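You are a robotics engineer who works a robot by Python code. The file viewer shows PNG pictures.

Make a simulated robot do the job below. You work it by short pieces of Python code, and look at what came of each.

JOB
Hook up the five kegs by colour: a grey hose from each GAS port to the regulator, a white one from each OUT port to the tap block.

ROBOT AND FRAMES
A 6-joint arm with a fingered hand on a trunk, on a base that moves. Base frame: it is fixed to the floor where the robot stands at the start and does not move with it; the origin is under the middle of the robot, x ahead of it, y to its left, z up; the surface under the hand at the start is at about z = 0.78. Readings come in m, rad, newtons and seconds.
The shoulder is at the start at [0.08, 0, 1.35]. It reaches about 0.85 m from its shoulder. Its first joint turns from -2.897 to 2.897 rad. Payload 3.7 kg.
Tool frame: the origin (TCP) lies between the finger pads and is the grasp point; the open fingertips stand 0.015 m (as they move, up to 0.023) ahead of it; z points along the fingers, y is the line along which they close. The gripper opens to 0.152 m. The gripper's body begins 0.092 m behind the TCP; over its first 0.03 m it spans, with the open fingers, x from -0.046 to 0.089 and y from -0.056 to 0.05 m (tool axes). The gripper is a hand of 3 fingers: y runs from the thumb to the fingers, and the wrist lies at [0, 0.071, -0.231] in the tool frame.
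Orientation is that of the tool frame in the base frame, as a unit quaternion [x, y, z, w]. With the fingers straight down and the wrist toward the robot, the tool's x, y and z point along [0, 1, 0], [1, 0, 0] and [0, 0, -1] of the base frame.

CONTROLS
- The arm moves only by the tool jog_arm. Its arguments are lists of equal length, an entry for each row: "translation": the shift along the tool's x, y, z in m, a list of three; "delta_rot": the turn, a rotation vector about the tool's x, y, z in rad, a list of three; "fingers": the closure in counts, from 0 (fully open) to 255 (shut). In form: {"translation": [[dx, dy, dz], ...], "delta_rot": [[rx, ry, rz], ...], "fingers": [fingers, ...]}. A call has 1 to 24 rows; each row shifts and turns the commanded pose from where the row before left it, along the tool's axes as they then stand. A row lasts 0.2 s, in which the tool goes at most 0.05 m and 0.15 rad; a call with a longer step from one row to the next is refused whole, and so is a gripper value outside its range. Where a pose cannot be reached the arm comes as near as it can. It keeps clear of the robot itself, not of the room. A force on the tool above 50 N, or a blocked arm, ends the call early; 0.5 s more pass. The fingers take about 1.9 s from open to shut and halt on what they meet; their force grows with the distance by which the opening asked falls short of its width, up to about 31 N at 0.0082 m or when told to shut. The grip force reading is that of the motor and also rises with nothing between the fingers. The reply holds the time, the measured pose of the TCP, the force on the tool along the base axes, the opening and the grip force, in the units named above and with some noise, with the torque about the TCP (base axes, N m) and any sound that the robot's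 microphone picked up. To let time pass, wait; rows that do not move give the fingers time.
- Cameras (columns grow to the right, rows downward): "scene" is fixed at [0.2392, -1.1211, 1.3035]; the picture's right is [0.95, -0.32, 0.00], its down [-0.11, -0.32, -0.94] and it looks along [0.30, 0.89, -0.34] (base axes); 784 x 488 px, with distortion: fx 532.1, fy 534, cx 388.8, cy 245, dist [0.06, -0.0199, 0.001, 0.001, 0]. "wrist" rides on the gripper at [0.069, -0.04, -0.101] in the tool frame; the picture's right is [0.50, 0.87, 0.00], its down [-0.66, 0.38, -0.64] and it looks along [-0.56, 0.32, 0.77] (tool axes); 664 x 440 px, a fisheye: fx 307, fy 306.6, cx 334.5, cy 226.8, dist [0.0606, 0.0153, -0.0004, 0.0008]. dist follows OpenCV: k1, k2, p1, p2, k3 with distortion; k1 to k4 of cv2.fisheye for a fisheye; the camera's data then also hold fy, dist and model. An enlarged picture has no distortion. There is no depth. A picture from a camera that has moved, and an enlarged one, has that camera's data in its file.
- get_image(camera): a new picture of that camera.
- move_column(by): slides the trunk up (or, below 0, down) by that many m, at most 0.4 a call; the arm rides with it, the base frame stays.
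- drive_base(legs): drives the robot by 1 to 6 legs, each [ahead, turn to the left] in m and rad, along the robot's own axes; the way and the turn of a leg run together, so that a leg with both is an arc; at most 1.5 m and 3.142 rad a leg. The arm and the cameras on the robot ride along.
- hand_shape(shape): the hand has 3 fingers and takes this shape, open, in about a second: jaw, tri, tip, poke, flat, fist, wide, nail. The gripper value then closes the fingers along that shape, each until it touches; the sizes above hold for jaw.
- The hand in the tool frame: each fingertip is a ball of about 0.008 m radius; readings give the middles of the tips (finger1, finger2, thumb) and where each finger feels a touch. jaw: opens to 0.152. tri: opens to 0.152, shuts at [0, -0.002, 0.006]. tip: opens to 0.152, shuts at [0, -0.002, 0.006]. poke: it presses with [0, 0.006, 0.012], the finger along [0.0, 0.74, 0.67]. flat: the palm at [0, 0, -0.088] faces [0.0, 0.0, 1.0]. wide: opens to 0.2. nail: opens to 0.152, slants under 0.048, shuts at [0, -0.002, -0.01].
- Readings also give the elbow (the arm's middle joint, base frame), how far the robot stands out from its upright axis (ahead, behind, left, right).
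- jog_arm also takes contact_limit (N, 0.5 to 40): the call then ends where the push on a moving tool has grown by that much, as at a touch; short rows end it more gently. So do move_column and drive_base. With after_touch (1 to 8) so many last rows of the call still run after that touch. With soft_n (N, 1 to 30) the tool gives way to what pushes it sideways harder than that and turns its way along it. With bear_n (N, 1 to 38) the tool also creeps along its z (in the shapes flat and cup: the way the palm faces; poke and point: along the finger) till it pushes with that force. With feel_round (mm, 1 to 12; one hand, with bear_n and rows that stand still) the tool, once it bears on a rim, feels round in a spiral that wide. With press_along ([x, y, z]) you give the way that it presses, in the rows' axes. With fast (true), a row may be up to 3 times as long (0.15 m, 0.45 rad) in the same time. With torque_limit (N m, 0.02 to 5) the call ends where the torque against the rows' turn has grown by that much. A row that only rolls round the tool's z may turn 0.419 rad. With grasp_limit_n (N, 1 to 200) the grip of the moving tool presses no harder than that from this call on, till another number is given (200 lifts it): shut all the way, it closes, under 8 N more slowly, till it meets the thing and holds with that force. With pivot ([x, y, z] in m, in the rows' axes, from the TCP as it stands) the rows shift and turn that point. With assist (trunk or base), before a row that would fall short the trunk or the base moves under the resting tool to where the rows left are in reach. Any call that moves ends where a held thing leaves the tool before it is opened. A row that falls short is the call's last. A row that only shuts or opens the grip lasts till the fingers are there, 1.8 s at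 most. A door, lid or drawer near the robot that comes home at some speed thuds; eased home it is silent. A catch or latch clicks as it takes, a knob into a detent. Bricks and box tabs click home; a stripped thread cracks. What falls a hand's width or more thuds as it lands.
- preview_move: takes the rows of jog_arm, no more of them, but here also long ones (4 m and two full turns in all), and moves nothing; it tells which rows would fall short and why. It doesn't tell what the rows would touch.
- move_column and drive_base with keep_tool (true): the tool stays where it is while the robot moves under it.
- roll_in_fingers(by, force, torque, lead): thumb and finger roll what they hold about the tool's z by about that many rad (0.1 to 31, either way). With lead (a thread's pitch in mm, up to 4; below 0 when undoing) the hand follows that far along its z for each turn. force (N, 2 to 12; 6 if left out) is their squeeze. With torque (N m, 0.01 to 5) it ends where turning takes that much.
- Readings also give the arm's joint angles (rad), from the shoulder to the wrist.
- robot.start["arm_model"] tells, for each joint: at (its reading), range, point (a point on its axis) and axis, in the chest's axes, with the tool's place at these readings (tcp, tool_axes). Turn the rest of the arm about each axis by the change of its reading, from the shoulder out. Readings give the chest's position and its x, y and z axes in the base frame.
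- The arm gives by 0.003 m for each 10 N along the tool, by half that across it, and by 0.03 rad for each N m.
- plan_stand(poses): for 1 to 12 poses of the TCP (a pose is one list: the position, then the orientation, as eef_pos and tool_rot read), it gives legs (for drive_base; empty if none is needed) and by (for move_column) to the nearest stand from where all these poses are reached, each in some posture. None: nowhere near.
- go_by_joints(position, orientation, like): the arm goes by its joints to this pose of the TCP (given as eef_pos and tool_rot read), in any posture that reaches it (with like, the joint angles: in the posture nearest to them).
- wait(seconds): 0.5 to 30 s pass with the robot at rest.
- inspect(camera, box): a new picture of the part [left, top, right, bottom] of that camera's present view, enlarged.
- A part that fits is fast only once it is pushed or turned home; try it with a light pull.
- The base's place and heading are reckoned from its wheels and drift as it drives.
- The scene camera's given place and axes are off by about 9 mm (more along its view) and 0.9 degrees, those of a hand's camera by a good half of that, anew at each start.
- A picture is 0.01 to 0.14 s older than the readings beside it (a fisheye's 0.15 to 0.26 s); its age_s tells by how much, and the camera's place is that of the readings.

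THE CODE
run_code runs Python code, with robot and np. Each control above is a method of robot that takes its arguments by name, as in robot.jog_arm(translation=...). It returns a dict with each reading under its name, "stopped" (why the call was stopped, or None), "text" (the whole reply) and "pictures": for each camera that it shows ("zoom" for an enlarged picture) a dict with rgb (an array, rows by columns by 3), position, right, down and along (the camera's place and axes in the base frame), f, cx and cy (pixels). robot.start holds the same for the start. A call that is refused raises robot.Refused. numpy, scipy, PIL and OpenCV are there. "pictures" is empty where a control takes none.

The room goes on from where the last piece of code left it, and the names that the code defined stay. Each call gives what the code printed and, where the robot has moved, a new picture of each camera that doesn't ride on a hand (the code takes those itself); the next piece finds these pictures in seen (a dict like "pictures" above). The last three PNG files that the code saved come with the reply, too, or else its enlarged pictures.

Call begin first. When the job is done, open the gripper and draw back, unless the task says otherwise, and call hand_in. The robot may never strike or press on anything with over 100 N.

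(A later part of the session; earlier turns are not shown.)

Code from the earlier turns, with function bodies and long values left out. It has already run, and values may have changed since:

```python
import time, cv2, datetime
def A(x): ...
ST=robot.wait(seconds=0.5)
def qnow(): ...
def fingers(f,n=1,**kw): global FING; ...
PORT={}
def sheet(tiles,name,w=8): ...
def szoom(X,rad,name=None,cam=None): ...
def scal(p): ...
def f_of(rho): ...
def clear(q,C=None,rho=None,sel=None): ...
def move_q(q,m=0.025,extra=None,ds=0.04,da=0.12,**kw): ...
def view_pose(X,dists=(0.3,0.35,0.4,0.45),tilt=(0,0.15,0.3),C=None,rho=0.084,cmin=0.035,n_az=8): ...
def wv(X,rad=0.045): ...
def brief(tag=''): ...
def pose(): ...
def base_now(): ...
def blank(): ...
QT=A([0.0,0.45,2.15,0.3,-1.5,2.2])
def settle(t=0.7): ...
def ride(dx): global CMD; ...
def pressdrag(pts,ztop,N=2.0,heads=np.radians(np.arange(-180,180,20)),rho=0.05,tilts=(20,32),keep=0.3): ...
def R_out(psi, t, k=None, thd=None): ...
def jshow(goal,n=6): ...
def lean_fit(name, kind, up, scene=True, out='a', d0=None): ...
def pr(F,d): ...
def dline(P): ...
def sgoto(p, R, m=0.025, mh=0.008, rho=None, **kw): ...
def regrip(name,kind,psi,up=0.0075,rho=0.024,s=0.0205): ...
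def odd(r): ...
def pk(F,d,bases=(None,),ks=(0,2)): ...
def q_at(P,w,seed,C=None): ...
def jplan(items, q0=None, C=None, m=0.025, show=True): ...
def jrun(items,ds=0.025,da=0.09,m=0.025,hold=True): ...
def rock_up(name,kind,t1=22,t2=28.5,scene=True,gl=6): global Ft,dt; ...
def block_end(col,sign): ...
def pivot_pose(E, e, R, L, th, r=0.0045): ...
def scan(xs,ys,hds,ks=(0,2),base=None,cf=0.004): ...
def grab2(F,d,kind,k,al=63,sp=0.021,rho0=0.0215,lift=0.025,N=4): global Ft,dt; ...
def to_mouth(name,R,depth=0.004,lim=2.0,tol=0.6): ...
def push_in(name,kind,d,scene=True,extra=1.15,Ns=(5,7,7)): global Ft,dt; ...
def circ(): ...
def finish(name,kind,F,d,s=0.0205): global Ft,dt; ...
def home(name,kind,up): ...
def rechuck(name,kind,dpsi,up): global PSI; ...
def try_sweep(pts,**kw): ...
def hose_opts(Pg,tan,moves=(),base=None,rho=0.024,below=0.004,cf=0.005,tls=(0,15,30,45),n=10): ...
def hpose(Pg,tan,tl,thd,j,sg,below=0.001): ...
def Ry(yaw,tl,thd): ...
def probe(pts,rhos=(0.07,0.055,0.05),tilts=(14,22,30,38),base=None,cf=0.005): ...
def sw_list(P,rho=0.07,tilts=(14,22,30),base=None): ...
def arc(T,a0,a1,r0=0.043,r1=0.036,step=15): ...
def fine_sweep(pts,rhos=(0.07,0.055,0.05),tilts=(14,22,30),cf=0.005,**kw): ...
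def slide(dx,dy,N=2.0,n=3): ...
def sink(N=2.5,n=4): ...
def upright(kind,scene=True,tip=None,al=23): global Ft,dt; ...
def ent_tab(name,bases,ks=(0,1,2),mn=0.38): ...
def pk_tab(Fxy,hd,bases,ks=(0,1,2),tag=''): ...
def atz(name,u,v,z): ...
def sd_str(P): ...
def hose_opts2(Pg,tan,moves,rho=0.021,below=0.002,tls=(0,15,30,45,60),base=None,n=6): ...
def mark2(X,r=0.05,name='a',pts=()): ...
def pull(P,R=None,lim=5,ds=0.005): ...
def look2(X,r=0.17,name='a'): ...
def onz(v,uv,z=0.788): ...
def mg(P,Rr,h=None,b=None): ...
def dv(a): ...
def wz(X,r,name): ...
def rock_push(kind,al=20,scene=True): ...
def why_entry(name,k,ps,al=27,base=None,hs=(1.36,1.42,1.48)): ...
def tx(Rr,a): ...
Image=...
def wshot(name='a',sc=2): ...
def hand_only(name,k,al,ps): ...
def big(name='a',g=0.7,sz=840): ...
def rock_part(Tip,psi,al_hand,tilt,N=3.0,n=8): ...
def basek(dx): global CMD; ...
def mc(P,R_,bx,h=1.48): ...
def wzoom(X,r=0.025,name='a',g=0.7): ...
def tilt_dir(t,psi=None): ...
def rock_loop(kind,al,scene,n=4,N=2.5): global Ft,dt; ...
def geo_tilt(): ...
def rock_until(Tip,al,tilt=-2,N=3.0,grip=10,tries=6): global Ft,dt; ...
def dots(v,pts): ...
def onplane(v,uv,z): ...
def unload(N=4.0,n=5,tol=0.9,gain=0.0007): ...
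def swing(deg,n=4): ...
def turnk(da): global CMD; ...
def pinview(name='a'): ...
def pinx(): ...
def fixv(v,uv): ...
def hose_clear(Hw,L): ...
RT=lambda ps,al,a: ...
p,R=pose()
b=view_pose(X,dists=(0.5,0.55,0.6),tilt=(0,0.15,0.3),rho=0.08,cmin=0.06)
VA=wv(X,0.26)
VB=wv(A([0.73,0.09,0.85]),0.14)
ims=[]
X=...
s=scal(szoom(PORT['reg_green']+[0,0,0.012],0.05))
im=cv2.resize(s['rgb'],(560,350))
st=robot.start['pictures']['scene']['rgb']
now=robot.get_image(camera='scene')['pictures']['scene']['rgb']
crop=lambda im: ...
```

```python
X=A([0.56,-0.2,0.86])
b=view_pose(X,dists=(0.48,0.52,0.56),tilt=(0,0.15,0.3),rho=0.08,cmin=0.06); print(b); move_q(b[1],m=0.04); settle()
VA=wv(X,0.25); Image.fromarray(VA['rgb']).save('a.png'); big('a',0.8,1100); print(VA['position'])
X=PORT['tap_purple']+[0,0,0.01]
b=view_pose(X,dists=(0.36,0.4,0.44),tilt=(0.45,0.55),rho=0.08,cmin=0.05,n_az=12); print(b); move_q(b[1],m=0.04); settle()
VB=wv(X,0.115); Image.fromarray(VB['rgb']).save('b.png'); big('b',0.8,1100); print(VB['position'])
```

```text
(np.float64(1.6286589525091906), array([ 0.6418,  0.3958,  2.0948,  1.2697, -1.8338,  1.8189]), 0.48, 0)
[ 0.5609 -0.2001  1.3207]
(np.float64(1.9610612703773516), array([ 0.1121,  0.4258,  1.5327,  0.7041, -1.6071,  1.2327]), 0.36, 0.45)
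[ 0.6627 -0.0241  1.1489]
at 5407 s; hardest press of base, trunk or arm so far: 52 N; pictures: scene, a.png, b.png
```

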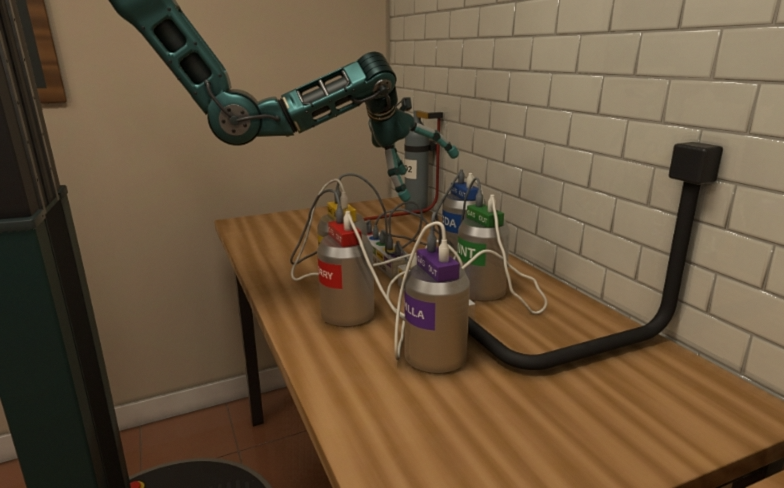

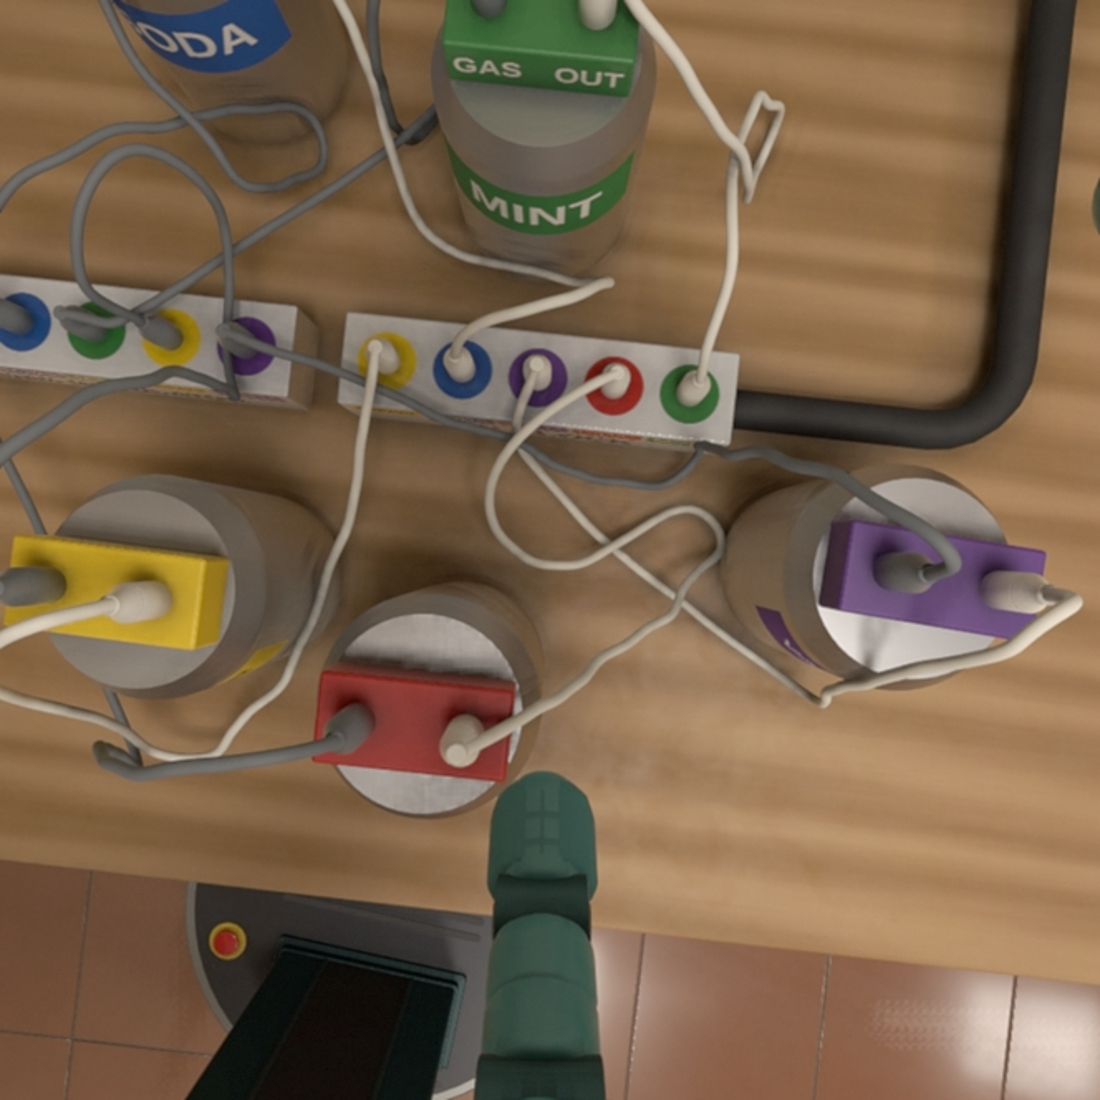

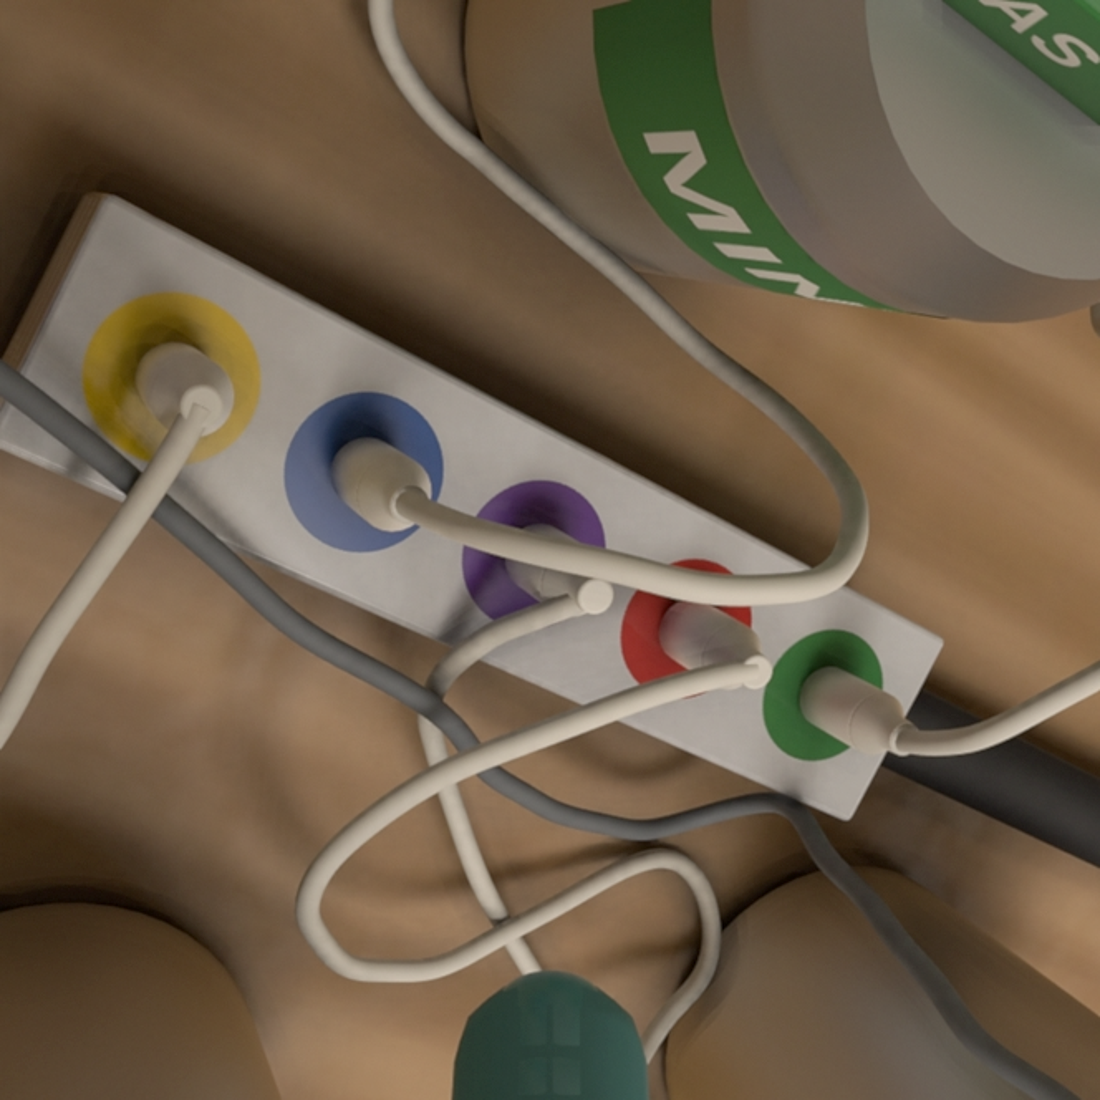

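```python
qt=QT.copy(); qt[0]=0.0; move_q(qt,m=0.04); settle(0.5)
fingers(0,3,grasp_limit_n=200); ride(-0.17); settle(3.0); brief(); print(pose()[0],base_now(),clear(qnow(),None,0.085))
print(ST['text'][-200:])
s=scal(szoom((0.62,-0.1,0.92),0.22)); Image.fromarray(s['rgb']).save('a.png'); big('a',0.8,800)
```

```text
ride clearance 0.1339520811054503
None {} [-0.1239 -0.086  -0.0014]
 F [0.04, 0.08, -0.09] open 0.1513 grip 0.1 rho [84.4 83.9 84.9] tz [6.8 6.  6.1] h [490.2 399.5 473.4] touch []
[ 0.4839 -0.0907  1.2388] [-0.124  -0.086  -0.0014] 0.12861553834889294
, 0.304, 0.304]
chest position: [-0.1057, -0.0967, 1.4793]
chest axes: [[0.9999, 0.0138, 0.0], [-0.0138, 0.9999, 0.0], [0.0, 0.0, 1.0]]
hardest press of base, trunk or arm so far: 52 N
stops so far: 1
at 5416 s; hardest press of base, trunk or arm so far: 52 N; pictures: scene, a.png
```

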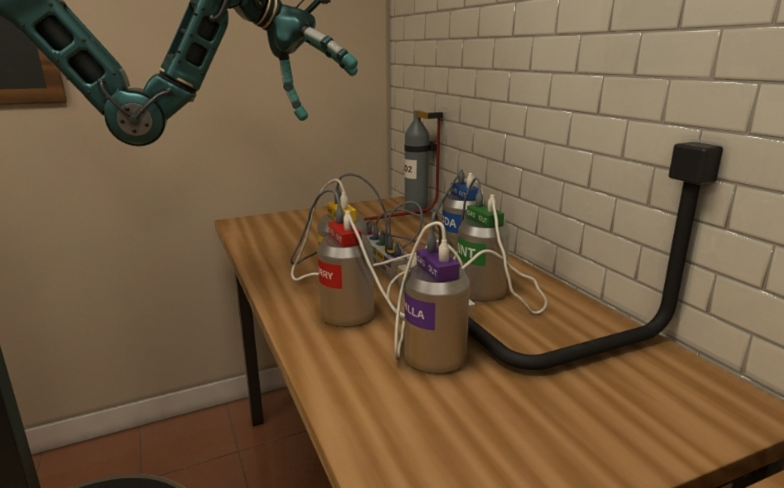

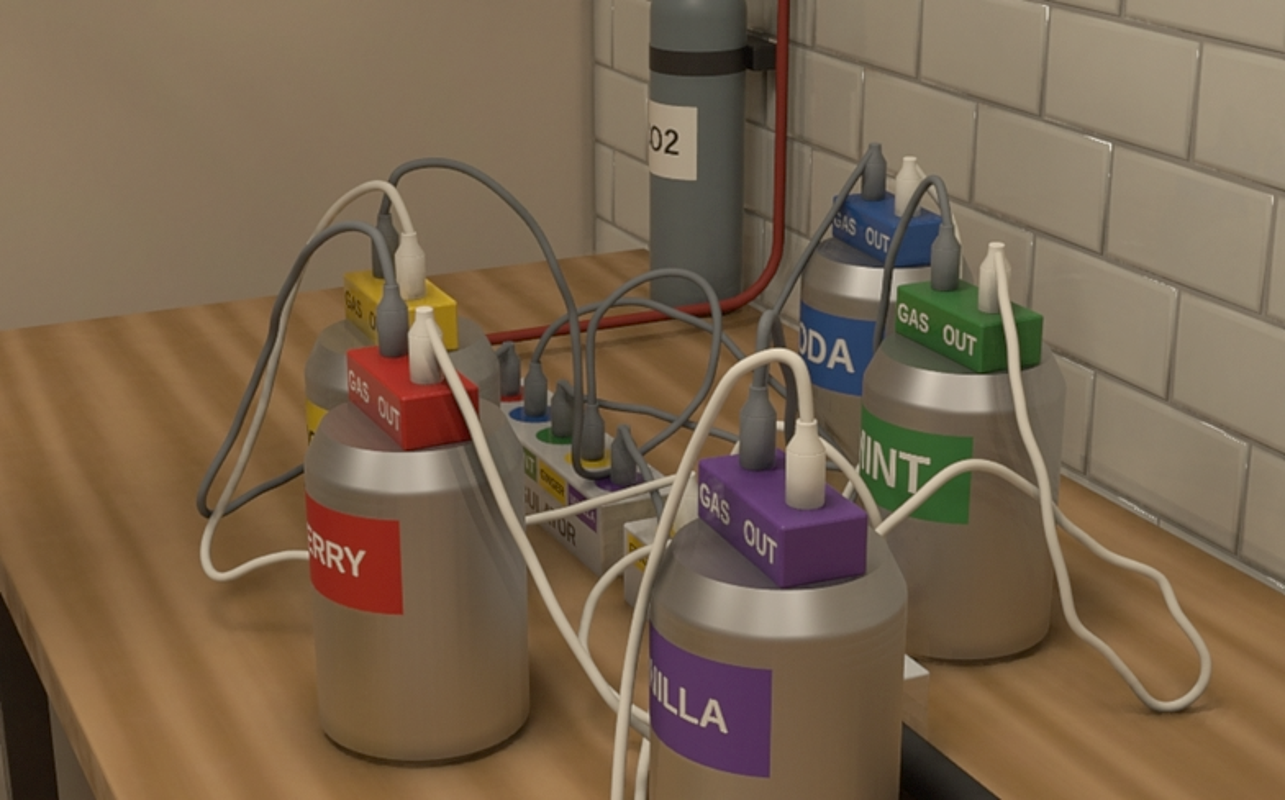

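```python
ride(-0.2); settle(2.0); brief(); print(pose()[0],base_now()); blank()
```

```text
ride clearance 0.1712554181834407
None {} [-0.3199 -0.0808 -0.0024]
 F [-0.17, -0.01, 0.05] open 0.1513 grip 0.1 rho [84.4 83.9 84.9] tz [6.8 6.  6.1] h [490.8 399.9 473.8] touch []
[ 0.286  -0.0903  1.2393] [-0.32   -0.0808 -0.0024]
at 5420 s; hardest press of base, trunk or arm so far: 52 N; pictures: scene, a.png
```

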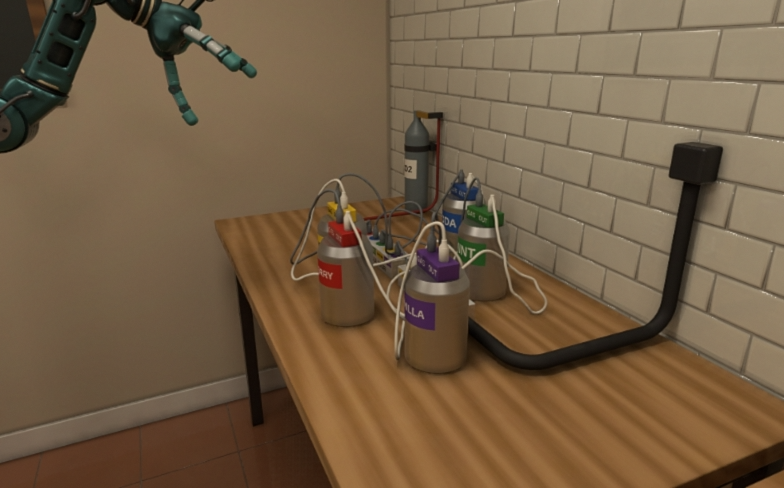

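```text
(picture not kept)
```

Request:
hand_in()

```text
Handed in.
```

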